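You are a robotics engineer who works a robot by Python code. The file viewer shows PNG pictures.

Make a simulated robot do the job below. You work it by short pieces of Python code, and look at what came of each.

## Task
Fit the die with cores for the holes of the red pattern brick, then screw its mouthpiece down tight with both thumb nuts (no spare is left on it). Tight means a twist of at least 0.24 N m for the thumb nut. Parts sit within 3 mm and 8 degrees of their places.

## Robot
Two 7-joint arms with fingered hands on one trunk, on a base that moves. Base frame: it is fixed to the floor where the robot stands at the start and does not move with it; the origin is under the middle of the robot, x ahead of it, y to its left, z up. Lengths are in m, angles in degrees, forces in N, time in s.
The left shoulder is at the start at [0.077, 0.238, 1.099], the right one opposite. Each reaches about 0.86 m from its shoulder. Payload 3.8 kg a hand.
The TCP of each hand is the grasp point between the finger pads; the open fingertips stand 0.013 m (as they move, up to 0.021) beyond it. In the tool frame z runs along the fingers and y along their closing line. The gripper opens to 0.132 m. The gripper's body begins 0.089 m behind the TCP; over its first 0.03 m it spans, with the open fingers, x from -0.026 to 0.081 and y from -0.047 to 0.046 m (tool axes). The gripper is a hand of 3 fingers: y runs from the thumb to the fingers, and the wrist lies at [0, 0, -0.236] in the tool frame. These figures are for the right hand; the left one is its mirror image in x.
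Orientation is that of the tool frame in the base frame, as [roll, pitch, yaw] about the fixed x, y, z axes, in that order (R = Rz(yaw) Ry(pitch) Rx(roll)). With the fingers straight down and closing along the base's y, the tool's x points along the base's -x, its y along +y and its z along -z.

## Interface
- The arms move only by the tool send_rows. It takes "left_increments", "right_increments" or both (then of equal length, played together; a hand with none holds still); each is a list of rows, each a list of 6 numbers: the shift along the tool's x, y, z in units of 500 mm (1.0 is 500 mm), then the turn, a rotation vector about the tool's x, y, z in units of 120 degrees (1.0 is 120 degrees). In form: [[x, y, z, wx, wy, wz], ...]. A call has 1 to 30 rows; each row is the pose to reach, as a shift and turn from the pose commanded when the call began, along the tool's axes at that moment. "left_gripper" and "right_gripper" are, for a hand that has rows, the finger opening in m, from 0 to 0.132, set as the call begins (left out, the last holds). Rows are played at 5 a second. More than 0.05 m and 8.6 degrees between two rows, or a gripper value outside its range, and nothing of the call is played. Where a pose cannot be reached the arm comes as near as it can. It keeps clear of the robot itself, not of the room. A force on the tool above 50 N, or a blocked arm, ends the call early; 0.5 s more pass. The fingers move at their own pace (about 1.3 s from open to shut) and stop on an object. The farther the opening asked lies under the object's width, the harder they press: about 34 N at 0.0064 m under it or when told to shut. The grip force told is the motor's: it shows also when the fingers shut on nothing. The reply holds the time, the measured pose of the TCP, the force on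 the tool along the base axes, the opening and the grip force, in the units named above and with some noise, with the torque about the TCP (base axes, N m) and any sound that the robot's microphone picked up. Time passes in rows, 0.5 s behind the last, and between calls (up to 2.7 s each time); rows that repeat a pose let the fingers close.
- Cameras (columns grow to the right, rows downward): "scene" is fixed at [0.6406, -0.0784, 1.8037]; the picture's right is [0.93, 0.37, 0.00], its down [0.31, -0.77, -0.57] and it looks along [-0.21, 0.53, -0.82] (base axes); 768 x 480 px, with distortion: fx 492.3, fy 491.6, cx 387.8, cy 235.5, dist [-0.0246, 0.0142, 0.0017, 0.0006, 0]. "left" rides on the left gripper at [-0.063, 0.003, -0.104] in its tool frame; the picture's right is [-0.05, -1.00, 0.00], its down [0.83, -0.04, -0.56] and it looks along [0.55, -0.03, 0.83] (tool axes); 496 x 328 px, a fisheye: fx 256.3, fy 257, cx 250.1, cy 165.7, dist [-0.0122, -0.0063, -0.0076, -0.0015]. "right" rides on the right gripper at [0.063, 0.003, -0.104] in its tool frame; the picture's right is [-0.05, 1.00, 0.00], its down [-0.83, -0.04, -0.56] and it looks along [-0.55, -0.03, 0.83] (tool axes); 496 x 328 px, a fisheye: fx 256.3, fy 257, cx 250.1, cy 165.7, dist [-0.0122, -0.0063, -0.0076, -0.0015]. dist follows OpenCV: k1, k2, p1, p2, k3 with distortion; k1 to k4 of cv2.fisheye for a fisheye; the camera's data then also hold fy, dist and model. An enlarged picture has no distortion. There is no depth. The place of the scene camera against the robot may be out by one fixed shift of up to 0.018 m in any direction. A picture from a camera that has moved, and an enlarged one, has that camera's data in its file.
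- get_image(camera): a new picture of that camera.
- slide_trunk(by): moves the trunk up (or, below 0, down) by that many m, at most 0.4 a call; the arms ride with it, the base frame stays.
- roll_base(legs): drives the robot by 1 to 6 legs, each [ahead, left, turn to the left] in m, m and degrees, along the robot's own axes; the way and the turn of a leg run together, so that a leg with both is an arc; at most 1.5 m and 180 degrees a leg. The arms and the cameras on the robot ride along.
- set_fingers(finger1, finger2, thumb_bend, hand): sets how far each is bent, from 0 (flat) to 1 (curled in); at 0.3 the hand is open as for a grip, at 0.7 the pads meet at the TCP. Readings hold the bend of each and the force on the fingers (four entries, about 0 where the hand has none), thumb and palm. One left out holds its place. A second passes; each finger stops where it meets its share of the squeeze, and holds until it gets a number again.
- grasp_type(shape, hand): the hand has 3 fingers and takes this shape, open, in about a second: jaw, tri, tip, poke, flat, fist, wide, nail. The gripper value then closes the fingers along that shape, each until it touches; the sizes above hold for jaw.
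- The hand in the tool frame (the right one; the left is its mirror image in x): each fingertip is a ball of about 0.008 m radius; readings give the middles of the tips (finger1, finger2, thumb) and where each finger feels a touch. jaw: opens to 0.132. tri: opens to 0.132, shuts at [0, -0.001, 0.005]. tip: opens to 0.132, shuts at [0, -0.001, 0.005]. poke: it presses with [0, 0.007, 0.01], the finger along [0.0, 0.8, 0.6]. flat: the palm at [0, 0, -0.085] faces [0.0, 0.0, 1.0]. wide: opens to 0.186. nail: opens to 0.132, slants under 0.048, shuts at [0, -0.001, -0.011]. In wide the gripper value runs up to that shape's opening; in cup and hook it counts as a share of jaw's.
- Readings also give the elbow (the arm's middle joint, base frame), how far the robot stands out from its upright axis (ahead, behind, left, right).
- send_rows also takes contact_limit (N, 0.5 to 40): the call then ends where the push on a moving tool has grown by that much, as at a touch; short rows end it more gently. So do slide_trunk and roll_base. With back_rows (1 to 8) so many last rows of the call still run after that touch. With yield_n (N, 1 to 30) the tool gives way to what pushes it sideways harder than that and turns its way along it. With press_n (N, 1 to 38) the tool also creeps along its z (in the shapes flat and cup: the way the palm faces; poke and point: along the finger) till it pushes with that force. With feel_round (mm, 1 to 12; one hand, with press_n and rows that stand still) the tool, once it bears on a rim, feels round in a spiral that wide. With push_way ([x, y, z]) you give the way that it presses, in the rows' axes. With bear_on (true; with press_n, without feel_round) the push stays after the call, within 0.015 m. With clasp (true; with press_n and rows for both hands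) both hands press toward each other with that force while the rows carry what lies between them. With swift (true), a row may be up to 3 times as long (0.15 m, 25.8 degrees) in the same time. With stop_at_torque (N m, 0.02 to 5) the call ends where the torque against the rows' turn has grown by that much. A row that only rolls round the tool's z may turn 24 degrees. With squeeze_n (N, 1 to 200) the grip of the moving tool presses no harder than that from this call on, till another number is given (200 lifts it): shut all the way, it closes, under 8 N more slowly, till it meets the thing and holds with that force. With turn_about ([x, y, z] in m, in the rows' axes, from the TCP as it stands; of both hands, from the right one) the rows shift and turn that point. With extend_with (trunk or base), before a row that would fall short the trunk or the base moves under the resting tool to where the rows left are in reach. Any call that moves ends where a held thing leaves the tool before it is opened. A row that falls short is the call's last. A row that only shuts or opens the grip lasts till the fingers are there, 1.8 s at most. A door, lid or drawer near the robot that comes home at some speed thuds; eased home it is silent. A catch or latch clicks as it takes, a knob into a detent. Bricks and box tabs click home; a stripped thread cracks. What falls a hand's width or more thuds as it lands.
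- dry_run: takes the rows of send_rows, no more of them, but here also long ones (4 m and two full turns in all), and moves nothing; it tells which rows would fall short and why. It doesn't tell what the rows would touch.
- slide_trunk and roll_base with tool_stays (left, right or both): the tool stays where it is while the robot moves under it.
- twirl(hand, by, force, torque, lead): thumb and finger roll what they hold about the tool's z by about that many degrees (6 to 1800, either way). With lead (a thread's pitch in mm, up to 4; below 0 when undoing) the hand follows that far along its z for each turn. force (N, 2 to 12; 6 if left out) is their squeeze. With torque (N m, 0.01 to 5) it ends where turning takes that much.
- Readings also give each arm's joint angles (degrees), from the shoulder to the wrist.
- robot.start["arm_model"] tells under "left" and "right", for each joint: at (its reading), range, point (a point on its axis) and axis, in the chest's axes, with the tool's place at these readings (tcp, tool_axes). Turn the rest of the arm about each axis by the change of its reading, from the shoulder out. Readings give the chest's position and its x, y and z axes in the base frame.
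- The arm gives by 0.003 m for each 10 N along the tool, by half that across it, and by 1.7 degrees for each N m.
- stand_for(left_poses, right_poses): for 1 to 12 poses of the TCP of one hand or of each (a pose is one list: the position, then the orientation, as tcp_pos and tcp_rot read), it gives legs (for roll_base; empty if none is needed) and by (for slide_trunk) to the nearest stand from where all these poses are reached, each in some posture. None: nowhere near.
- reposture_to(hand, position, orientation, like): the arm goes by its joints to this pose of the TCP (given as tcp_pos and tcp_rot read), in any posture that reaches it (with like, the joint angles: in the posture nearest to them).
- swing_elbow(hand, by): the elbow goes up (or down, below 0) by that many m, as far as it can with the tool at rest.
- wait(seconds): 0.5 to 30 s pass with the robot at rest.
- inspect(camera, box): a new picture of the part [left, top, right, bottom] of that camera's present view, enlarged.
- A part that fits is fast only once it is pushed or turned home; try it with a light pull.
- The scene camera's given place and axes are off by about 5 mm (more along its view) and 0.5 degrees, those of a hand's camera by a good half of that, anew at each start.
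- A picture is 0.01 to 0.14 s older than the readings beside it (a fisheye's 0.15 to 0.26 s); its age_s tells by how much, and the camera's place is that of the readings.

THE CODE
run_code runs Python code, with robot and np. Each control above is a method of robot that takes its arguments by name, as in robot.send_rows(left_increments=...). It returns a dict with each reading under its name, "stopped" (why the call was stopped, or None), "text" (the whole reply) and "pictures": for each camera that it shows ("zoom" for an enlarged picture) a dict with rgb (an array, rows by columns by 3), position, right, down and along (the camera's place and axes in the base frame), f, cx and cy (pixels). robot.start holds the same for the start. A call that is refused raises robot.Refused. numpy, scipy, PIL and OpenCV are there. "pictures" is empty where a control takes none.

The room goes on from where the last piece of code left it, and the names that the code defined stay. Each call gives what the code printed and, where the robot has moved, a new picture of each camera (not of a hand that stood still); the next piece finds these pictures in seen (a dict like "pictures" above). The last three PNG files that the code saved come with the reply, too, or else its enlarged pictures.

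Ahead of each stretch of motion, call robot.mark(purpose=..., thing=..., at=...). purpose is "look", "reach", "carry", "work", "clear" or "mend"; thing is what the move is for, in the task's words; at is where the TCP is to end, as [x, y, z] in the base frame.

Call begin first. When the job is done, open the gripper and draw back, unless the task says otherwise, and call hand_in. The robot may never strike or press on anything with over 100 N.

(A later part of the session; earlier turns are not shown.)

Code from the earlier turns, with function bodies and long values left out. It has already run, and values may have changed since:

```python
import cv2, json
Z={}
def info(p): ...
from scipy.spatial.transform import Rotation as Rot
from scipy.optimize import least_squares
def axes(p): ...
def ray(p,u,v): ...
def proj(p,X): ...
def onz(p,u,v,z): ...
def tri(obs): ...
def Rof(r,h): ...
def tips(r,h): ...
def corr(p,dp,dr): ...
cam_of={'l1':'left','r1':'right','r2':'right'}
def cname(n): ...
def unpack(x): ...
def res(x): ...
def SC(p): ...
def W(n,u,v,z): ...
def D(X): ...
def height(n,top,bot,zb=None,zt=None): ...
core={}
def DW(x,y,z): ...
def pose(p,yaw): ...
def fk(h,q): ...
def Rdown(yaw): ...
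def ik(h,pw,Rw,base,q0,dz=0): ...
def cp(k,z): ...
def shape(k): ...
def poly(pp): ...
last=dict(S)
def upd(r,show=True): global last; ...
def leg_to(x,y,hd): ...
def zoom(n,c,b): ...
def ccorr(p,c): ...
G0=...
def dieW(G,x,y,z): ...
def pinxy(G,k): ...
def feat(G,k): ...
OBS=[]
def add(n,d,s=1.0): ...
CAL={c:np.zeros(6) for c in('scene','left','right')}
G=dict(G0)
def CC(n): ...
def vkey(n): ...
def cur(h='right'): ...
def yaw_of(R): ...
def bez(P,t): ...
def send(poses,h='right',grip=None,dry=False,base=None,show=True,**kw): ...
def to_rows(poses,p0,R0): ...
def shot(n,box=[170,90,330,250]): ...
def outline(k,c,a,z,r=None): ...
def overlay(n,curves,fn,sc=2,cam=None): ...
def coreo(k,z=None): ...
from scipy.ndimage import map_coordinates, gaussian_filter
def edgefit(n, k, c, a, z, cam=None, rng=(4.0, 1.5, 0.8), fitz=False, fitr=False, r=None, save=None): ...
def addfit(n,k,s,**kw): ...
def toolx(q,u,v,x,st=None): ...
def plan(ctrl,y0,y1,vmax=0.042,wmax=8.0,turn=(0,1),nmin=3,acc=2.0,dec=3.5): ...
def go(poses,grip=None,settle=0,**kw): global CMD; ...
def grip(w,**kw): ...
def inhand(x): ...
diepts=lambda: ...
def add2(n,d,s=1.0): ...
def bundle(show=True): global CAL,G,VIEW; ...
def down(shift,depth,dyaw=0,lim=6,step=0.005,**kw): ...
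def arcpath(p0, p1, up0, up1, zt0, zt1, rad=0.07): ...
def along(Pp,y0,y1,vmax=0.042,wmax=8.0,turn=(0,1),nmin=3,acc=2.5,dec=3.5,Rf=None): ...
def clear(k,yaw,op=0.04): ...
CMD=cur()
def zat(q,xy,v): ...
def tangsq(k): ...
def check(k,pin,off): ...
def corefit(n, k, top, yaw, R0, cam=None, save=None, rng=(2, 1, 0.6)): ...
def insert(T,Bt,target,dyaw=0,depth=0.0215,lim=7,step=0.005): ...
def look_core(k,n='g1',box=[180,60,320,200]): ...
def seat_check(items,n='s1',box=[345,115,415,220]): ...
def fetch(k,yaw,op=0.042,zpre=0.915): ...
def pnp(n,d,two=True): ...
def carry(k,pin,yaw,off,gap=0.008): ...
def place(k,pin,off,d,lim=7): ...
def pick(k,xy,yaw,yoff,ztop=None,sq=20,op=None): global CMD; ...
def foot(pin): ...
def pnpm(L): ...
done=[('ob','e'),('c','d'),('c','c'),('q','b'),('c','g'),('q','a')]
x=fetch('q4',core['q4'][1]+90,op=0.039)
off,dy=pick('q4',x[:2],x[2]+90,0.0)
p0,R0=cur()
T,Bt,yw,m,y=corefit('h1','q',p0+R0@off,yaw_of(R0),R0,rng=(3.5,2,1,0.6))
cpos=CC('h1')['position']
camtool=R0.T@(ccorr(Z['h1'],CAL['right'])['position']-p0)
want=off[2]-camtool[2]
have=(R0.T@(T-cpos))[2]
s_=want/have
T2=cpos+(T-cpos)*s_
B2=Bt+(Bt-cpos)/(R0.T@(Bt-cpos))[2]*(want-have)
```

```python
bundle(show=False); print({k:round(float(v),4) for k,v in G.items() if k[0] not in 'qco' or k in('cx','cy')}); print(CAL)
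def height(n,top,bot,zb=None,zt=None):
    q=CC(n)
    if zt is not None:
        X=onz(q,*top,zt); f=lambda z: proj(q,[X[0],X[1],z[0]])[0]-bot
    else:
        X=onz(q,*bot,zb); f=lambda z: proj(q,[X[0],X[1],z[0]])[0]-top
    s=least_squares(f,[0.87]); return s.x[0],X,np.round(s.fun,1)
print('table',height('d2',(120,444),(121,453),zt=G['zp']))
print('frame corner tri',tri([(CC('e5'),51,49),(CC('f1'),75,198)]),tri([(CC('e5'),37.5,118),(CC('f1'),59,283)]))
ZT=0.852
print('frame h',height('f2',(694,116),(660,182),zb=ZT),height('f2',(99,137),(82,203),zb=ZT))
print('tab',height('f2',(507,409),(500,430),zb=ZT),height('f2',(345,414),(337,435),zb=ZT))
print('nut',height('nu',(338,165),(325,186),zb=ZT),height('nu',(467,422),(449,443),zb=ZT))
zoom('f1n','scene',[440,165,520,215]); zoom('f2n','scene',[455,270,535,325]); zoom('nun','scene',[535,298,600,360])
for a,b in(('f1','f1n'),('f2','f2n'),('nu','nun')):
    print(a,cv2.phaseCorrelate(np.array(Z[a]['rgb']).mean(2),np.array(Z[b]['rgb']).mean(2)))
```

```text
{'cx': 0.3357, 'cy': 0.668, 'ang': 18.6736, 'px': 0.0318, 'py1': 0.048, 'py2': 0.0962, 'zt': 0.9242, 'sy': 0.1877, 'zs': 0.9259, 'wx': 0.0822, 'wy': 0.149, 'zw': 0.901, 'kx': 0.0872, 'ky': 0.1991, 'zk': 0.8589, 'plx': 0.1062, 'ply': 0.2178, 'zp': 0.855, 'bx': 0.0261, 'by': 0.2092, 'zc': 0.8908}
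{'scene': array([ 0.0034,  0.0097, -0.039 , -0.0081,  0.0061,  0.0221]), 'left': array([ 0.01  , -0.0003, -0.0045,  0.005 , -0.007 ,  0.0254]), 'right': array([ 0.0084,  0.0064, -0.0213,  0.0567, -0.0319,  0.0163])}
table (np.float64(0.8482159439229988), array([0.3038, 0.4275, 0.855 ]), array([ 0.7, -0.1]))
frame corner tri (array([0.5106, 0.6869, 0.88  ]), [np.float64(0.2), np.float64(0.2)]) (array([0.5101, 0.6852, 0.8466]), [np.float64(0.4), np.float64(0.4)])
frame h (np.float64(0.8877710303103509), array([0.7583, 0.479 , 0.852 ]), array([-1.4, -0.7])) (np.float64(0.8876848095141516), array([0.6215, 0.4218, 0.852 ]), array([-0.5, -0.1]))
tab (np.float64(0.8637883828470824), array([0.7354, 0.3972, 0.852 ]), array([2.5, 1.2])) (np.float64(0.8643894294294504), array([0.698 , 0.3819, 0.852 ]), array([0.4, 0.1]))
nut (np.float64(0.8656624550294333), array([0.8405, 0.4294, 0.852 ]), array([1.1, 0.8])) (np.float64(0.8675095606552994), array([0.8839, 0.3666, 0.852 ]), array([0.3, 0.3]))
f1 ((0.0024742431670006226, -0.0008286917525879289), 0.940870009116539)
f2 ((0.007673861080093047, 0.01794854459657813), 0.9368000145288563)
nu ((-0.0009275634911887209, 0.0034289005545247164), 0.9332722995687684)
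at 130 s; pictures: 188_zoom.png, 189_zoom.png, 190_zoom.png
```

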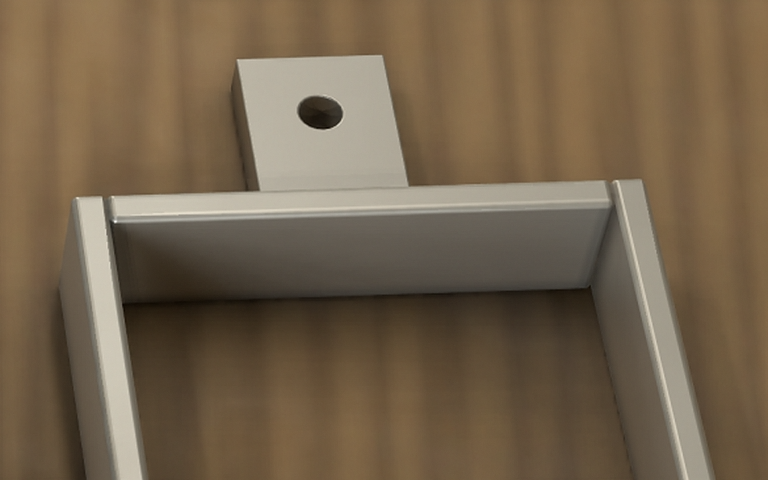

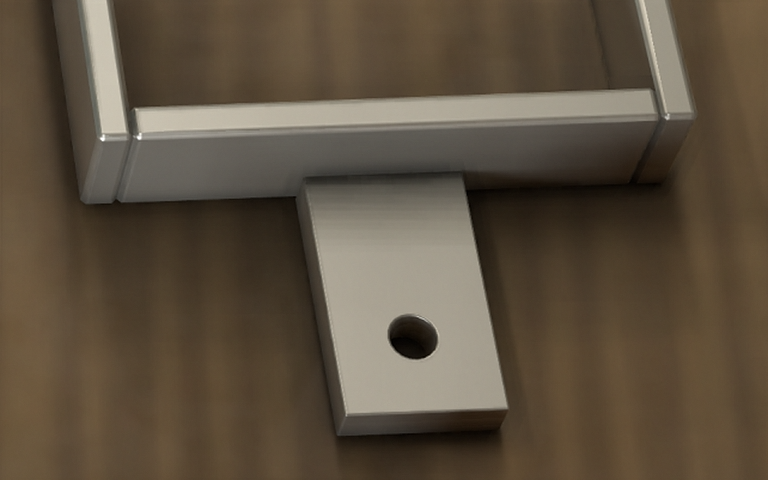

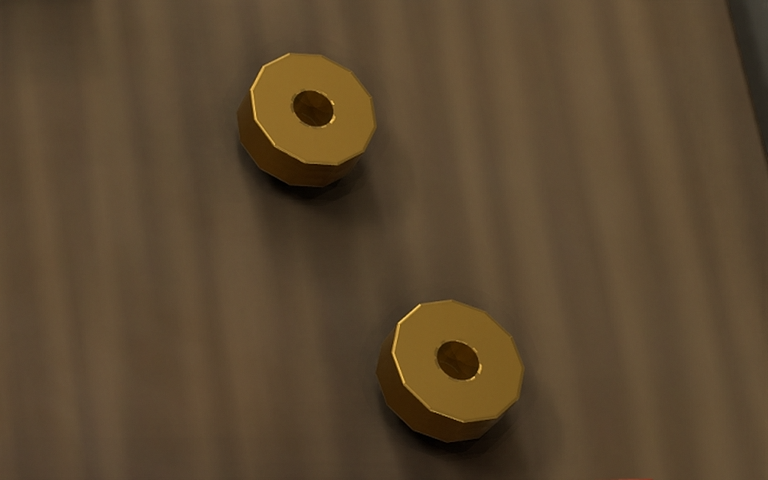

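```python
OBS[:]=[(('h2old',)+o[1:] if o[0]=='h2' else o) for o in OBS]
print(sorted({o[0] for o in OBS}))
for c in CAL: CAL[c]=np.zeros(6)
G=dict(G0); VIEW={}
bundle(show=False); bundle()
print('table',height('d2',(120,444),(121,453),zt=G['zp']))
print('frame corner tri',tri([(CC('e5'),51,49),(CC('f1'),75,198)]),tri([(CC('e5'),37.5,118),(CC('f1'),59,283)]))
ZT=0.852
print('frame h',height('f2',(694,116),(660,182),zb=ZT),height('f2',(99,137),(82,203),zb=ZT))
print('tab',height('f2',(507,409),(500,430),zb=ZT),height('f2',(345,414),(337,435),zb=ZT))
print('nut',height('nu',(338,165),(325,186),zb=ZT),height('nu',(467,422),(449,443),zb=ZT))
```

```text
['a1', 'a2', 'a3', 'b4', 'b5', 'b6', 'd1', 'd2', 'e2', 'e3', 'e4', 'e5', 'h2b', 'h2c', 'h2e', 'h2f', 'h2old', 'h3b', 'h3d', 'l1', 'r1', 'r2', 't1', 't2', 't3']
cost 49.3
scene [ 3.8204  7.5848 -3.793 ] [ 0.1578  0.0163 -0.0665]
left [ 0.5752 -0.2979  0.756 ] [ 0.0118 -0.0002  0.1829]
right [-0.7408  1.7842 -3.9462] [ 0.0121 -0.1771  0.0803]
{'cx': 0.3218, 'cy': 0.6751, 'ang': 19.9332, 'px': 0.0308, 'py1': 0.0479, 'py2': 0.0956, 'zt': 0.9258, 'sy': 0.1848, 'zs': 0.9285, 'wx': 0.0804, 'wy': 0.1466, 'zw': 0.9042, 'kx': 0.0849, 'ky': 0.1955, 'zk': 0.8636, 'plx': 0.1037, 'ply': 0.214, 'zp': 0.8589, 'bx': 0.0254, 'by': 0.206, 'zc': 0.8888, 'q1x': 0.5129, 'q1y': 0.2713, 'q2x': 0.5579, 'q2y': 0.3543, 'q3x': 0.581, 'q3y': 0.2424, 'q4x': 0.5623, 'q4y': 0.1948, 'c1x': 0.3722, 'c1y': 0.2206, 'c2x': 0.4514, 'c2y': 0.2358, 'c3x': 0.4578, 'c3y': 0.3198, 'c4x': 0.5064, 'c4y': 0.3303, 'c5x': 0.4955, 'c5y': 0.184, 'obx': 0.4049, 'oby': 0.2893}
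left [0.3055 0.3696 1.285 ] [ 0.09 -0.05  0.11] [ 0.   -0.    0.06]
right [0.1852 0.5413 1.2524] [-0.01 -0.21 -0.27] [ 0.04 -0.01  0.01]
right [0.2415 0.0052 1.2529] [0.16 0.34 0.1 ] [-0.11 -0.    0.03]
right [0.2478 0.8192 1.0657] [-0.2  -0.12  0.08] [ 0.04 -0.04  0.03]
right [0.2907 0.678  1.0629] [ 0.04 -1.    0.02] [0.07 0.   0.  ]
right [0.3034 0.8368 1.0656] [-0.02  0.23 -0.43] [ 0.02 -0.   -0.02]
right [0.3048 0.6363 1.0641] [ 0.4   0.28 -0.3 ] [-0.05  0.05 -0.01]
right [0.3162 0.7942 1.0625] [-0.21  1.44  0.16] [-0.03  0.02 -0.05]
right [0.3485 0.7018 1.0603] [-0.05 -0.31  0.22] [ 0.11  0.   -0.03]
right [0.3822 0.6948 1.0696] [-0.29 -0.8  -0.14] [-0.05 -0.01 -0.03]
right [0.4663 0.2746 1.0287] [0.09 0.66 0.21] [-0.02 -0.08  0.12]
  out a1 knr [2.6448 0.3094]
table (np.float64(0.8523804939855963), array([0.2974, 0.4382, 0.8589]), array([ 0.5, -0.1]))
frame corner tri (array([0.4922, 0.6973, 0.8841]), [np.float64(0.0), np.float64(0.0)]) (array([0.4917, 0.6958, 0.8516]), [np.float64(0.0), np.float64(0.0)])
frame h (np.float64(0.8863116570985363), array([0.7391, 0.5022, 0.852 ]), array([-1.2, -0.6])) (np.float64(0.8861403289476777), array([0.6064, 0.4425, 0.852 ]), array([0.2, 0. ]))
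tab (np.float64(0.8632468075693801), array([0.7183, 0.421 , 0.852 ]), array([2.5, 1.2])) (np.float64(0.8638122631095715), array([0.6821, 0.405 , 0.852 ]), array([0.5, 0.2]))
nut (np.float64(0.8650841973770907), array([0.8206, 0.4553, 0.852 ]), array([1.1, 0.7])) (np.float64(0.8668231442556594), array([0.8643, 0.3944, 0.852 ]), array([0.2, 0.2]))
at 130 s; pictures: none, as the robot has not moved
```

```python
def W(n,u,v,z): return onz(CC(n),u,v,z)
hf=W('f1',320,112.5,0.864); hn=W('f2',413,336.5,0.864)
fc=(hf+hn)/2; fa=np.degrees(np.arctan2(*(hf-hn)[1::-1])); print(hf,hn,fc,fa,np.linalg.norm(hf-hn),'hole d',np.linalg.norm(W('f2',388,336.5,0.864)-W('f2',438,336.5,0.864)))
def F(X): 
    t=np.radians(fa-90); d=X[:2]-fc[:2]; return np.round(np.array([d[0]*np.cos(t)+d[1]*np.sin(t),-d[0]*np.sin(t)+d[1]*np.cos(t)])*1000,1)
print('outer',[F(W(n,u,v,0.886)) for n,u,v in[('f1',73,197),('f1',643,180),('f2',98,137),('f2',696,117)]])
print('inner',[F(W(n,u,v,0.886)) for n,u,v in[('f1',110,222),('f1',612,208),('f2',132,108),('f2',655,89)]])
print('tab',[F(W(n,u,v,0.864)) for n,u,v in[('f1',237,59),('f1',383,55),('f2',345,414),('f2',508,409)]])
n1=W('nu',313.5,108,0.866); n2=W('nu',458,360,0.866); print(n1,n2,D(n1),D(n2),'dia',np.linalg.norm(W('nu',251,105,0.866)-W('nu',377,112,0.866)),'hole',np.linalg.norm(W('nu',293,108,0.866)-W('nu',334,108,0.866)))
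p0,R0=CMD; tg=np.array([fc[0],fc[1],0.875])
ps=[CMD]+along(arcpath(p0,tg,0.022,0.003,0.985,0.985),yaw_of(R0),fa,turn=(0.1,0.9))
r=send(ps,dry=True,base=CMD)
b=last['robot x, y, heading']
for z in(0.875,1.0): print(ik('right',[fc[0],fc[1],z],Rdown(fa),b,np.array([100,50,-70,70,-80,80,-130.])))
t2={'frame':([fc[0],fc[1],0.875],fa),'die':(dieW(G,0,0,0.99),110),'stn':(dieW(G,0,-.185,0.93),110),'stn60':(dieW(G,0,-.185,0.97),60),'stf':(dieW(G,0,.185,0.93),110),'stfhi':(dieW(G,0,.185,0.98),110),'n1':(n1,100),'n2':(n2,100),'n2hi':(n2+[0,0,0.1],100)}
for bx,by,bh in [(-0.33,-0.17,45),(-0.335,-0.18,50),(-0.34,-0.2,55)]:
    b=DW(bx,by,0); print('stand',bx,by,bh,b)
    for k,(p,yaw) in t2.items():
        q,e,m,el=ik('right',p,Rdown(yaw),(b[0],b[1],bh),np.array([110,50,-70,90,-70,85,-90.]))
        print('  ',k,np.round(q),round(e,1),round(m),np.round(D(el)))
```

```text
[0.5398 0.7669 0.864 ] [0.6919 0.4309 0.864 ] [0.6159 0.5989 0.864 ] 114.35353742155024 0.3688442262521736 hole d 0.012093712876151217
outer [array([-73. , 139.5]), array([ 73.4, 138.9]), array([ -73.3, -138.6]), array([  73.2, -139.3])]
inner [array([-64.5, 130.8]), array([ 63.8, 130. ]), array([ -64. , -130.9]), array([  64.8, -131.1])]
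tab [array([-19.4, 204.2]), array([ 19.7, 204. ]), array([ -19.7, -204. ]), array([  19.4, -204.4])]
[0.8109 0.4692 0.866 ] [0.8595 0.411  0.866 ] [ 389.7446 -360.9598  866.    ] [ 415.5824 -432.2393  866.    ] dia 0.03387457279675463 hole 0.011137131430094437
13 every row is in reach
right fingertips at the last pose, as now bent (base frame): [[0.626, 0.617, 0.871], [0.636, 0.595, 0.871], [0.599, 0.592, 0.872]]
(array([ 115.0806,   21.3799,  -79.926 ,   27.9551,  -84.4445,   88.6254, -156.8672]), np.float64(0.010432276843941055), np.float64(15.132835309787481), array([0.3931, 0.3995, 1.1156]))
(array([ 126.8332,   16.6009,  -75.1843,   11.0584,  -86.5823,  100.0931, -165.6088]), np.float64(3.161389179819919), np.float64(6.391205209660683), array([0.3654, 0.4363, 1.1777]))
stand -0.33 -0.17 45 [0.0692 0.4032 0.    ]
   frame [ 110.   73.  -86.  100.  -81.   79. -109.] 0.0 36 [ 146. -448. 1162.]
   die [133.  44. -81. 112. -67.  84. -60.] 0.0 31 [ 128. -270. 1246.]
   stn [ 83.  55. -33. 144. -77. 115. -50.] 6.0 0 [ 155. -404. 1036.]
   stn60 [ 98.  66. -41. 144. -68. 104.  -2.] 0.0 0 [ 157. -426. 1124.]
   stf [132.  10. -87.  64. -70.  83. -75.] 0.0 32 [  48. -110. 1191.]
   stfhi [136.  11. -84.  61. -68.  88. -77.] 0.0 27 [  41. -112. 1214.]
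   n1 [  99.   82.  -82.   68.  -78.   81. -137.] 0.0 34 [ 128. -499. 1142.]
   n2 [  96.   82.  -80.   54.  -77.   83. -151.] 0.0 21 [ 127. -503. 1132.]
   n2hi [ 112.   83.  -87.   50.  -76.   93. -153.] 0.0 19 [ 124. -494. 1178.]
stand -0.335 -0.18 50 [0.0679 0.3921 0.    ]
   frame [ 105.   79.  -82.  103.  -82.   80. -108.] 0.0 35 [ 154. -452. 1157.]
   die [133.  49. -81. 114. -67.  84. -57.] 0.0 30 [ 138. -265. 1245.]
   stn [ 80.  59. -30. 144. -75. 115. -48.] 12.0 0 [ 166. -395. 1037.]
   stn60 [ 87.  60. -27. 144. -67. 115.   5.] 4.5 0 [ 172. -389. 1071.]
   stf [131.  16. -87.  67. -71.  83. -73.] 0.0 32 [  61. -107. 1192.]
   stfhi [134.  17. -83.  65. -70.  89. -74.] 0.0 26 [  56. -109. 1211.]
   n1 [  95.   88.  -79.   72.  -78.   80. -135.] 0.0 35 [ 131. -505. 1145.]
   n2 [  91.   89.  -77.   59.  -76.   82. -149.] 0.0 23 [ 129. -510. 1138.]
   n2hi [ 108.   90.  -85.   55.  -76.   93. -151.] 0.0 21 [ 126. -502. 1179.]
stand -0.34 -0.2 55 [0.07   0.3716 0.    ]
   frame [ 102.   84.  -80.  105.  -82.   80. -106.] 0.0 35 [ 163. -455. 1157.]
   die [132.  52. -82. 114. -67.  85. -56.] 0.0 30 [ 145. -261. 1243.]
   stn [ 78.  61. -28. 144. -74. 115. -46.] 13.8 0 [ 176. -386. 1036.]
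   stn60 [ 85.  63. -25. 144. -66. 115.   8.] 6.2 0 [ 182. -379. 1071.]
   stf [130.  19. -89.  67. -70.  83. -72.] 0.0 32 [  65. -106. 1192.]
   stfhi [133.  20. -85.  64. -69.  89. -73.] 0.0 26 [  59. -109. 1212.]
   n1 [  89.   94.  -75.   75.  -77.   80. -134.] 0.0 35 [ 136. -512. 1149.]
   n2 [  84.   95.  -72.   62.  -74.   81. -147.] 0.0 25 [ 133. -520. 1144.]
   n2hi [ 104.   97.  -81.   59.  -76.   93. -149.] 0.0 22 [ 129. -514. 1180.]
at 130 s; pictures: scene
```

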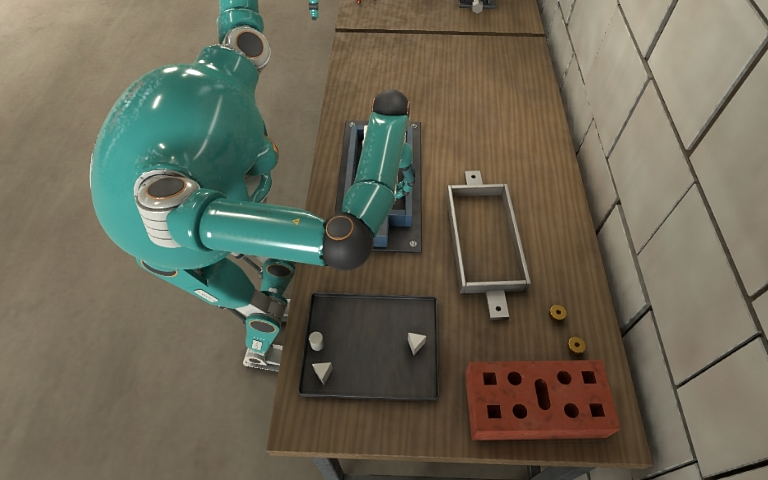

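```python
t3={k:t2[k] for k in('stn','stn60','stfhi','n2','n2hi')}
for bx,by,bh in [(-0.34,-0.20,42),(-0.34,-0.215,43),(-0.345,-0.22,45),(-0.35,-0.21,46),(-0.335,-0.21,40)]:
    b=DW(bx,by,0); s=''
    for k,(p,yaw) in t3.items():
        q,e,m,el=ik('right',p,Rdown(yaw),(b[0],b[1],bh),np.array([110,50,-70,90,-70,85,-90.]))
        s+=f' {k}: q4={q[3]:.0f} q7={q[6]:.0f} e={e:.0f} m={m:.0f};'
    print(bx,by,bh,b[:2],s)
```

```text
-0.34 -0.2 42 [0.07   0.3716]  stn: q4=139 q7=-60 e=0 m=5; stn60: q4=137 q7=-12 e=0 m=7; stfhi: q4=38 q7=-89 e=0 m=21; n2: q4=46 q7=-151 e=0 m=21; n2hi: q4=41 q7=-153 e=0 m=19;
-0.34 -0.215 43 [0.0751 0.3575]  stn: q4=138 q7=-58 e=0 m=6; stn60: q4=136 q7=-10 e=0 m=8; stfhi: q4=28 q7=-93 e=0 m=16; n2: q4=48 q7=-149 e=0 m=23; n2hi: q4=44 q7=-151 e=0 m=21;
-0.345 -0.22 45 [0.0721 0.3511]  stn: q4=138 q7=-58 e=0 m=6; stn60: q4=136 q7=-10 e=0 m=8; stfhi: q4=29 q7=-92 e=0 m=18; n2: q4=49 q7=-148 e=0 m=24; n2hi: q4=45 q7=-151 e=0 m=21;
-0.35 -0.21 46 [0.064  0.3588]  stn: q4=140 q7=-58 e=0 m=4; stn60: q4=138 q7=-11 e=0 m=6; stfhi: q4=40 q7=-87 e=0 m=22; n2: q4=48 q7=-150 e=0 m=22; n2hi: q4=43 q7=-153 e=0 m=19;
-0.335 -0.21 40 [0.0781 0.3639]  stn: q4=136 q7=-59 e=0 m=8; stn60: q4=134 q7=-12 e=0 m=10; stfhi: q4=20 q7=-97 e=0 m=10; n2: q4=46 q7=-150 e=0 m=22; n2hi: q4=41 q7=-152 e=0 m=20;
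at 130 s; pictures: none, as the robot has not moved
```

```python
B2_=(0.069,0.369,43.5); B1_=last['robot x, y, heading']
def rz(a): return Rot.from_euler('z',a,degrees=True).as_matrix()
rel=rz(-B2_[2])@(np.array([fc[0],fc[1],0.965])-[B2_[0],B2_[1],0]); tg=rz(B1_[2])@rel+[B1_[0],B1_[1],0]; y1=fa-B2_[2]+B1_[2]
print(tg,D(tg),y1)
p0,R0=CMD
ps=[CMD]+along(arcpath(p0,tg,0.022,0.0,0.98,0.967),yaw_of(R0),y1,turn=(0.15,1.0))
robot.mark(purpose='clear',thing='square core',at=[float(v) for v in tg])
go(ps,grip=0.036)
done.append(('q','i')); seat_check(done)
```

```text
[0.5466 0.4216 0.965 ] [ 125.1076 -315.5826  965.    ] 87.35353742155024
t 133.7 stop: None | tcp [0.5471, 0.4221, 0.966] [179.7, 0.0, 87.5] F [0.5, -0.5, -0.5] T [0.03, 0.0, 0.02] w 0.0357 g 0.1
 seat e [-0.   0.2] 0.1 0.02 64
 seat d [ 0.4 -0. ] 0.0 0.02 64
 seat c [-0.2  0.6] 0.0 0.03 59
 seat b [-0.   0.3] -0.6 0.02 42
 seat g [0.2 0. ] 0.0 0.03 64
 seat a [-0.4  0.1] 0.2 0.02 39
 seat f [-0.8 -0.2] 0.0 0.04 62
 seat h [-0.3  0.1] -0.6 0.03 41
 seat i [-0.  -0.6] 0.4 0.02 44
at 134 s; pictures: scene, right, o2.png
```

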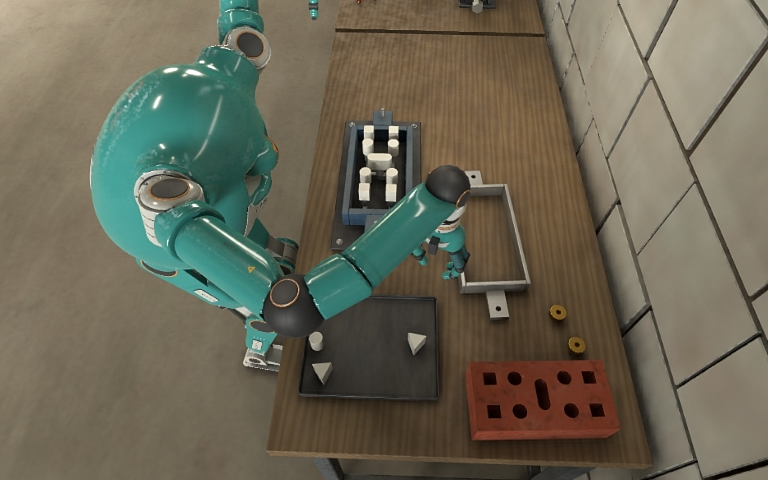

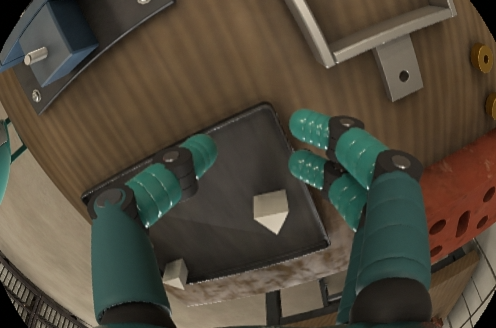

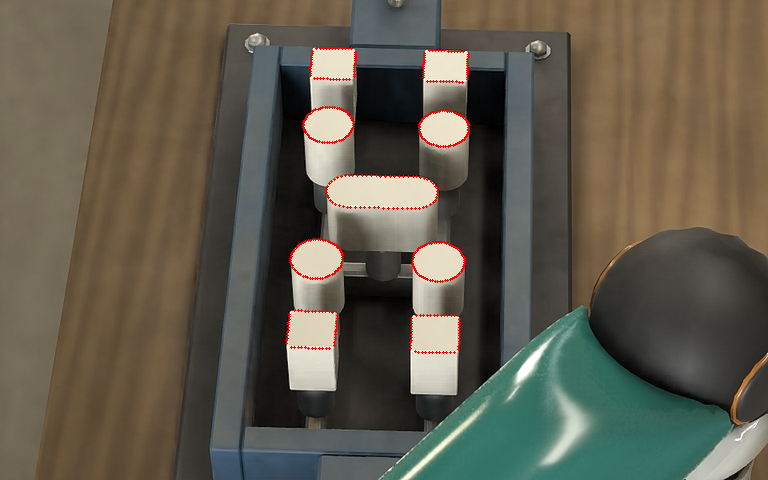

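```python
zoom('nv','right',[340,0,496,130])
lg=leg_to(*B2_); print(lg)
robot.mark(purpose='reach',thing='mouthpiece',at=[float(fc[0]),float(fc[1]),0.875])
r=upd(robot.roll_base(legs=[lg])); print(r['robot x, y, heading'])
if not r['stopped']:
    r=upd(robot.grasp_type(shape='wide',hand='right')); print(r['right_fingertips'],r['right_bend'],r['right_joint angles'])
```

```text
[0.0511488518071402, -0.14153096221292877, 27.0]
t 135.9 stop: None | tcp [0.6165, 0.6031, 0.9659] [179.8, 0.0, 115.0] F [-0.1, 0.1, 0.3] T [-0.01, 0.03, -0.01] w 0.0357 g 0.1
[0.0665, 0.3719, 43.9]
t 136.8 stop: None | tcp [0.6164, 0.6032, 0.9659] [179.8, 0.0, 115.0] F [1.1, 0.5, -0.2] T [-0.04, 0.0, 0.02] w 0.1555 g 0.1
[[0.0115, 0.101, -0.0121], [-0.0121, 0.1013, -0.0119], [0.0004, -0.0994, -0.0119]] [0.03, 0.04, 0.31] [109.0, 64.3, -66.5, 88.8, -82.7, 98.5, -111.2]
at 137 s; pictures: scene, right, left, 196_zoom.png
```

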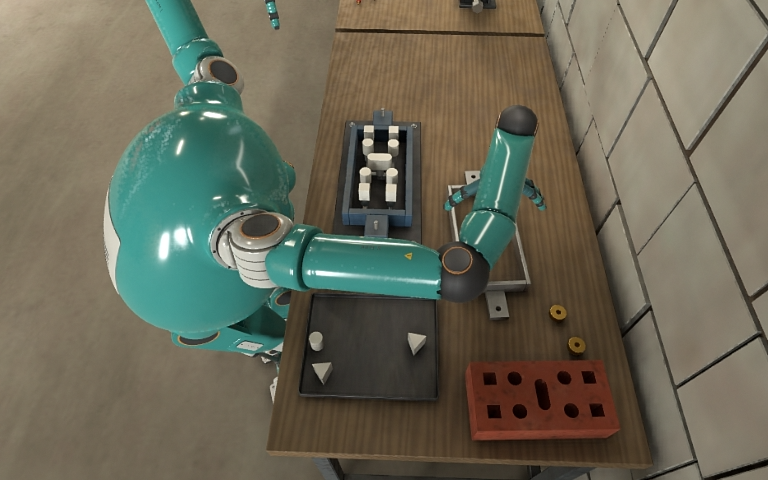

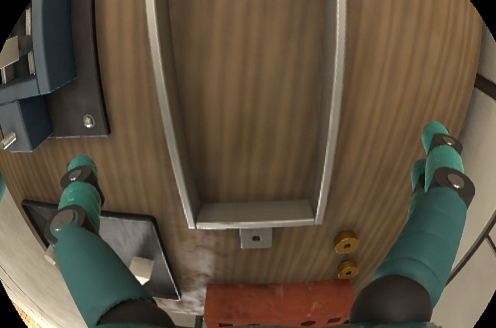

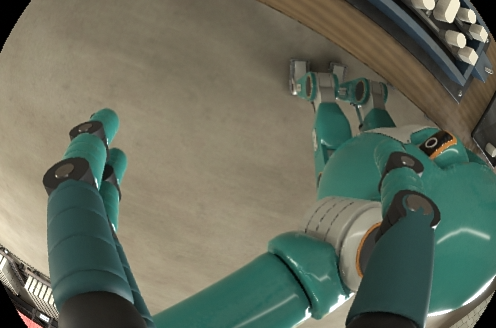

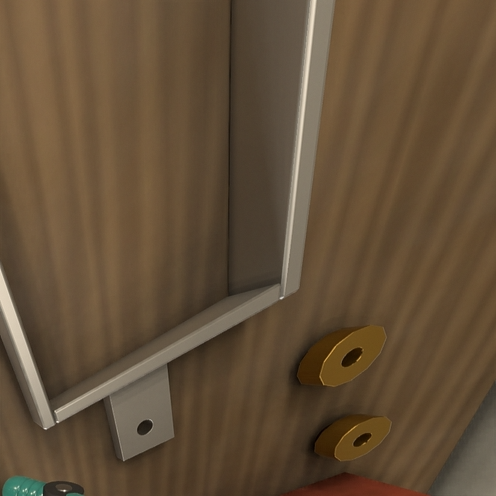

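```python
FW,FI,FL,FLI,FH,TT,HS=0.0733,0.0643,0.1392,0.1308,0.034,0.012,0.1845
def seg(a,b,n,k): 
    P=np.linspace(a,b,k); return P,P+0.001*np.array(n,float)
def circ(c,r,k=24):
    s=np.linspace(0,2*np.pi,k,endpoint=False); d=np.c_[np.cos(s),np.sin(s),0*s]; return np.array(c)+d*r,np.array(c)+d*(r+0.001)
def frame_edges():
    # frame axes: x across, y along, z up from its bottom
    L=[]
    for s in(-1,1):
        L.append(seg([s*FW,-0.135,FH],[s*FW,0.07,FH],[s,0,0],42))
        L.append(seg([s*FI,-0.12,0],[s*FI,0.07,0],[-s,0,0],30))
        L.append(seg([s*0.0196,-0.20,TT],[s*0.0196,-0.175,TT],[s,0,0],6))
    L.append(seg([-0.06,-FL,FH],[0.06,-FL,FH],[0,-1,0],24))
    L.append(seg([-0.055,-FLI,0],[0.055,-FLI,0],[0,1,0],20))
    L.append(seg([-0.016,-0.2042,TT],[0.016,-0.2042,TT],[0,-1,0],8))
    L.append(circ([0,-HS,TT],0.006,16))
    return np.vstack([a for a,b in L]),np.vstack([b for a,b in L])
def posefit(ns,B,B2,p,R,free=(0,1,2,3,4,5),rng=(4,2,1,0.7),prior=(5,5,5,2,2,2),save=None,mask=None):
    p=np.array(p,float); y=np.zeros(6); free=list(free)
    def tf(y,P): return p+y[:3]/1000+P@(R@Rot.from_rotvec(np.radians(y[3:])).as_matrix()).T
    dat={}
    for n in ns:
        g=gaussian_filter(np.array(Z[n]['rgb']).astype(float),(0.8,0.8,0))
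        teal=cv2.dilate(((g[...,1]>g[...,0]*1.25)&(g[...,1]>g[...,2]*0.98)&(g[...,1]>30)).astype(np.uint8),np.ones((9,9))); dat[n]=(CC(n),g,teal)
    for R_ in rng:
        E=[]
        for n in ns:
            q,g,teal=dat[n]; H,Wd=g.shape[:2]; X=tf(y,B)
            fr=((X-q['position'])@q['along'])>0.01
            u=proj(q,X); nv=proj(q,tf(y,B2))-u; tn=np.gradient(u,axis=0); L=np.linalg.norm(nv,axis=1)
            ok=fr&(u[:,0]>6)&(u[:,1]>6)&(u[:,0]<Wd-7)&(u[:,1]<H-7); s=np.arange(-R_,R_+1e-9,0.05)
            P=u[:,None]+nv[:,None]*s[None,:,None]; P=np.clip(P,-10,2000)
            pr=np.stack([map_coordinates(g[...,i],[P[...,1],P[...,0]],order=1,mode='nearest') for i in range(3)],-1)
            d=np.linalg.norm(np.gradient(pr,axis=1),axis=2); j=np.argmax(d*np.exp(-0.5*(s/R_)**2),1)
            e=u+nv*s[j][:,None]; ok&=teal[np.clip(e[:,1],0,H-1).astype(int),np.clip(e[:,0],0,Wd-1).astype(int)]==0
            ok&=(j>0)&(j<len(s)-1)
            E.append((q,ok,e[ok],(nv/L[:,None])[ok],L[ok]))
        def f(v):
            yy=y.copy(); yy[free]=v
            return np.r_[np.concatenate([((proj(q,tf(yy,B[ok]))-e)*nn).sum(1)/L for q,ok,e,nn,L in E if ok.any()]),0.3*v/np.array(prior)[free]]
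        so=least_squares(f,y[free],loss='cauchy',f_scale=max(0.25,R_/5)); y[free]=so.x
    if save:
        for n,fn in zip(ns,save): overlay(n,[tf(y,B)],fn,sc=1 if Z[n]['rgb'].shape[1]>500 else 2)
    return p+y[:3]/1000,R@Rot.from_rotvec(np.radians(y[3:])).as_matrix(),y,round(float(np.median(np.abs(so.fun))),2),len(so.fun)
FB,FB2=frame_edges()
zoom('m1','right',[130,0,370,150]); zoom('m2','right',[170,130,345,275])
pf,Rf_,y,m,c=posefit(['m1','m2'],FB,FB2,[fc[0],fc[1],ZT],rz(fa-90),save=['o1.png','o2.png']); print(pf,y,m,c)
```

```text
[0.6156 0.6003 0.852 ] [-0.2827  1.3692  0.0329  0.4681  0.0454 -0.0508] 0.06 301
at 137 s; pictures: o1.png, o2.png
```

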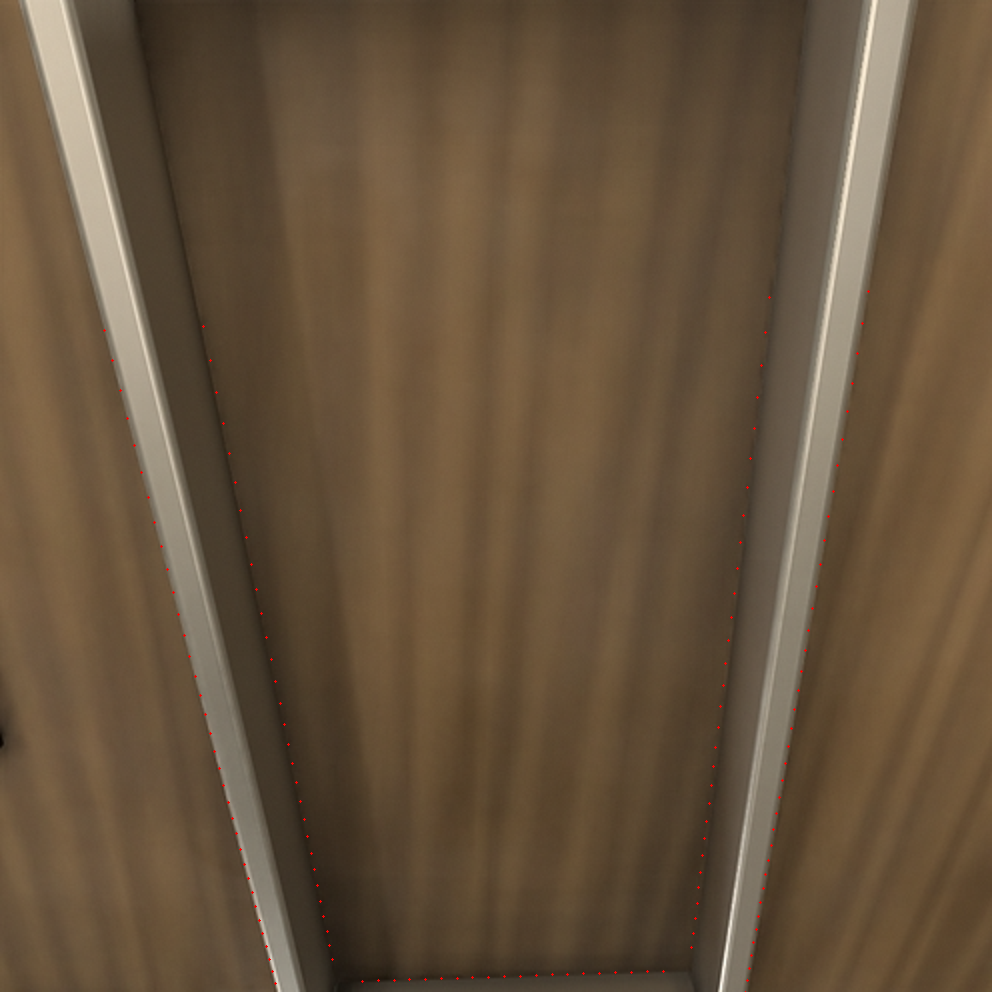

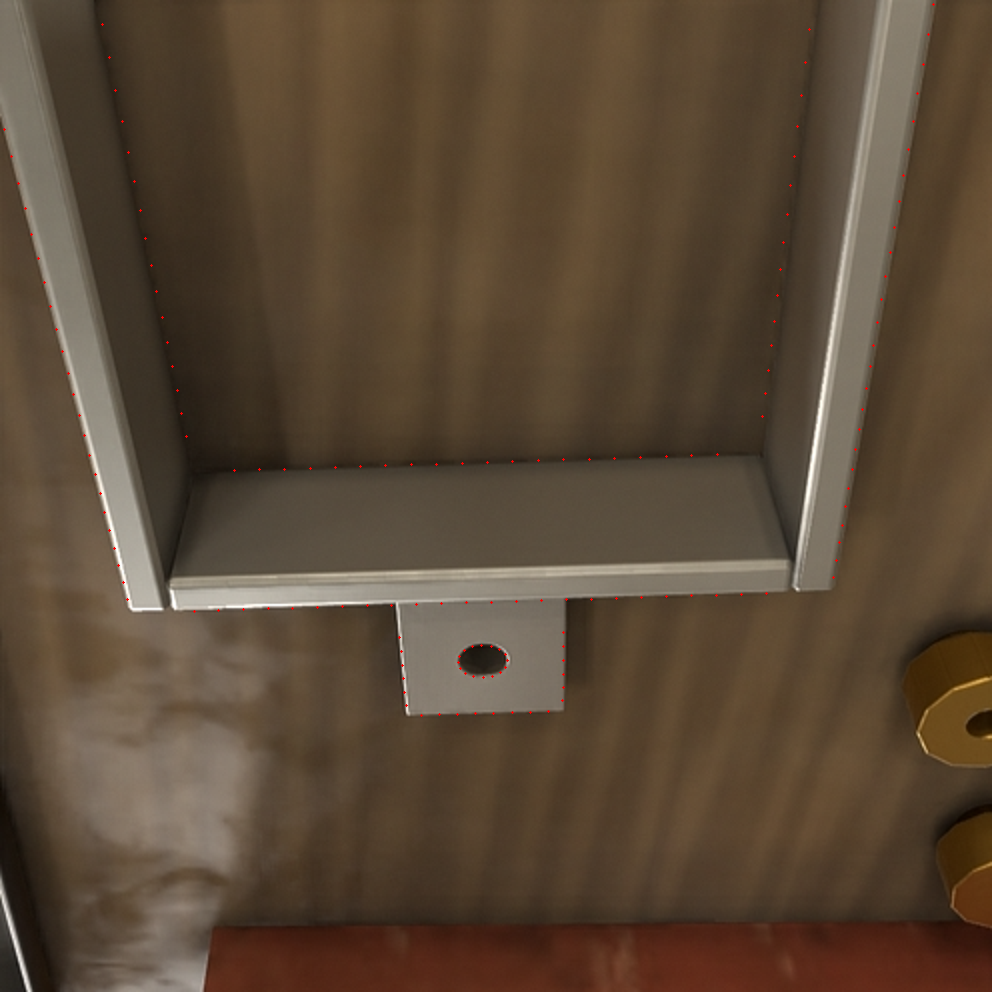

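```python
CMD=cur(); p0,R0=CMD
tg=np.array([0.6157,0.5997,0.877])
ps=plan([p0,[tg[0],tg[1],p0[2]-0.02],tg+[0,0,0.03],tg],yaw_of(R0),fa,vmax=0.025)
robot.mark(purpose='reach',thing='mouthpiece',at=[float(v) for v in tg])
r=go(ps,grip=0.17,settle=1); print(r['right_fingertips'],r['right_bend'],r['right_finger forces'])
zoom('m1','right',[130,0,370,150]); zoom('m2','right',[150,150,365,310])
pf,Rf_,y,m,c=posefit(['m1','m2'],FB,FB2,[fc[0],fc[1],ZT],rz(fa-90),save=['o1.png','o2.png']); print(pf,y,m,c)
p0,R0=cur(); print('in tool',R0.T@(pf-p0))
```

```text
t 138.7 stop: None | tcp [0.6148, 0.6003, 0.8779] [179.8, 0.0, 114.6] F [-0.5, 0.9, 0.3] T [0.03, 0.02, 0.01] w 0.171 g 0.0
[[0.0126, 0.092, -0.0071], [-0.0126, 0.0929, -0.007], [-0.0004, -0.0937, -0.0079]] [0.13, 0.12, 0.0] [0.1, 0.1, 0.1, 0.0, 0.1, 0.1]
[0.6174 0.6001 0.8519] [ 1.5375  1.1906 -0.062   0.457  -0.2715 -0.0495] 0.09 206
in tool [-0.0013  0.0022  0.026 ]
at 139 s; pictures: scene, right, o1.png, o2.png
```

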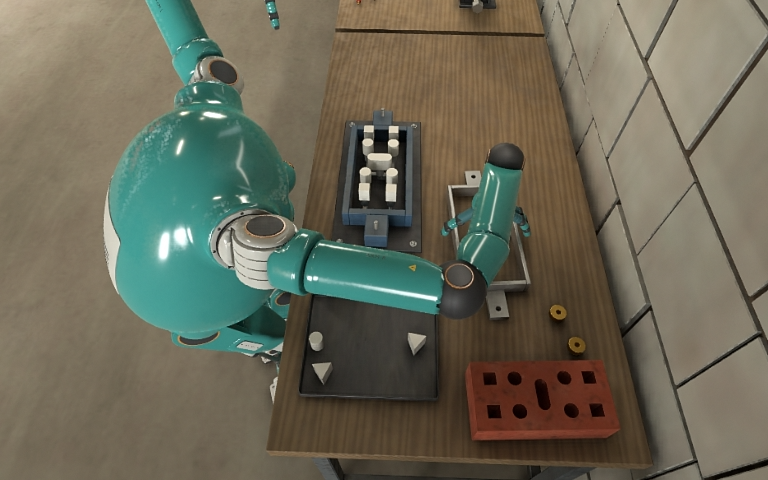

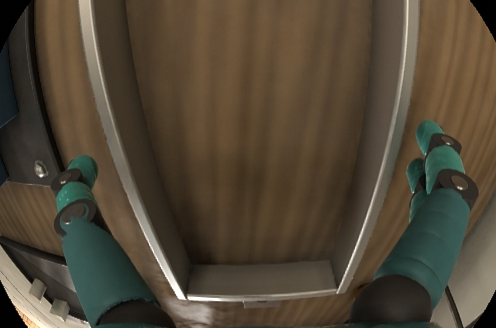

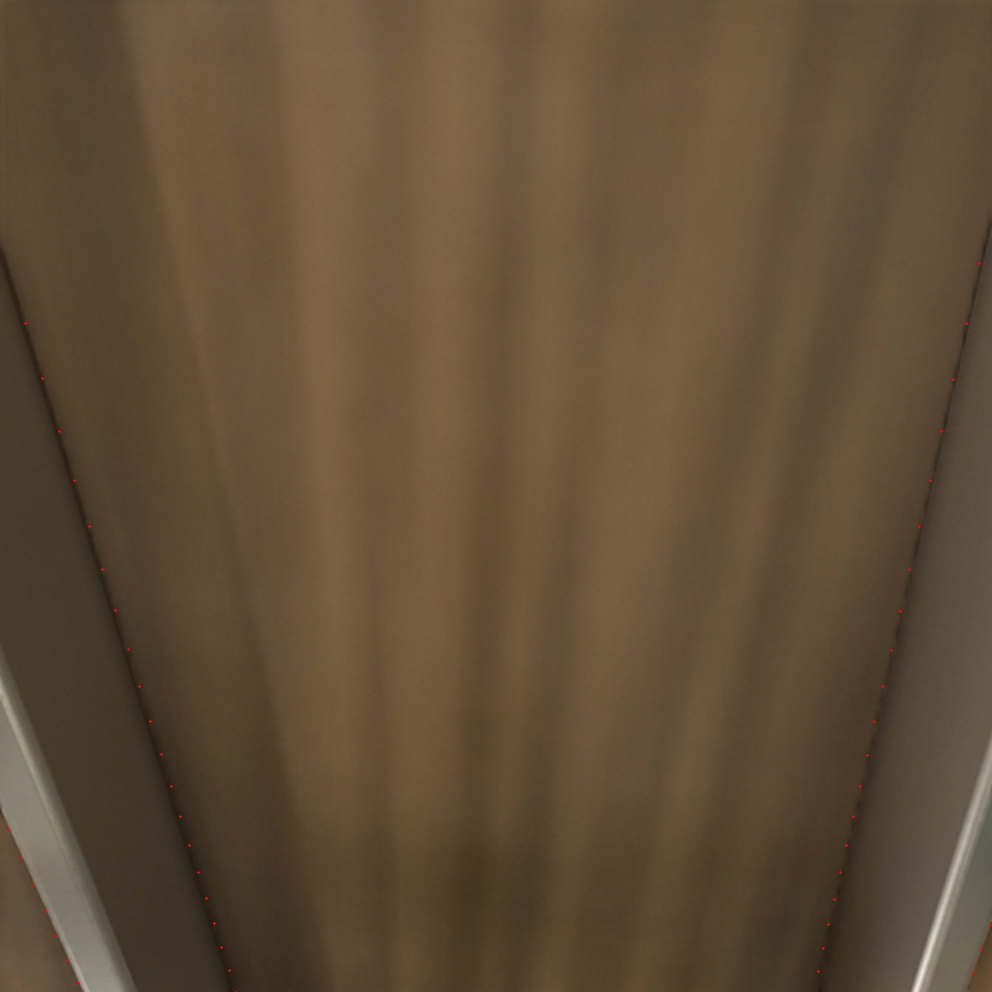

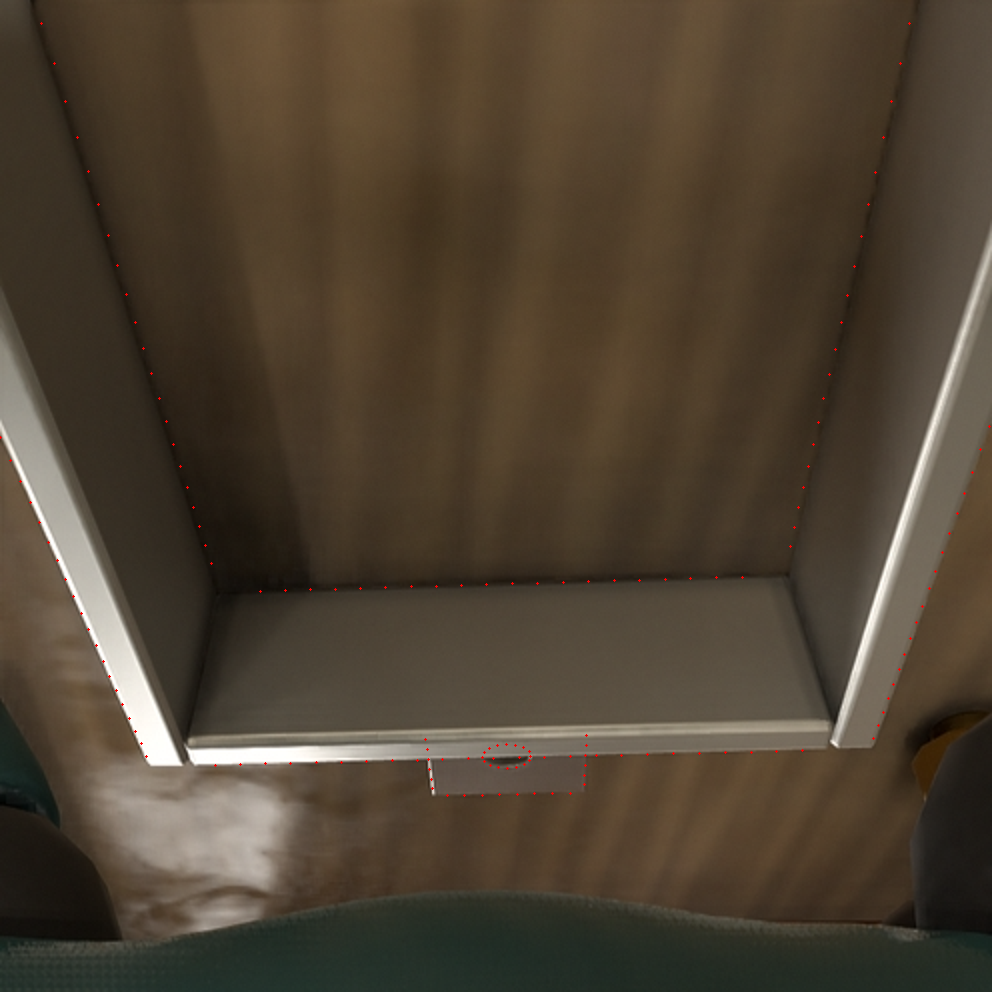

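```python
zoom('m3','right',[390,100,490,215]); zoom('m4','right',[35,135,135,245])
overlay('m3',[tips(last,'right')],'o1.png'); overlay('m4',[tips(last,'right')],'o2.png')
r_=robot.get_image(camera='right'); Z['bf']=r_['pictures']['right']; cam_of['bf']='right'
q=CC('bf'); print('f1 dip',toolx(q,448,140,0.0225),'pip',toolx(q,456,182,0.024),'thumb ip',toolx(q,68,178,0.0105),toolx(q,74,214,0.012))
```

```text
f1 dip [ 0.0225  0.0855 -0.0305] pip [ 0.024   0.0648 -0.06  ] thumb ip [ 0.0105 -0.0868 -0.0285] [ 0.012  -0.0647 -0.0538]
at 139 s; pictures: o1.png, o2.png
```

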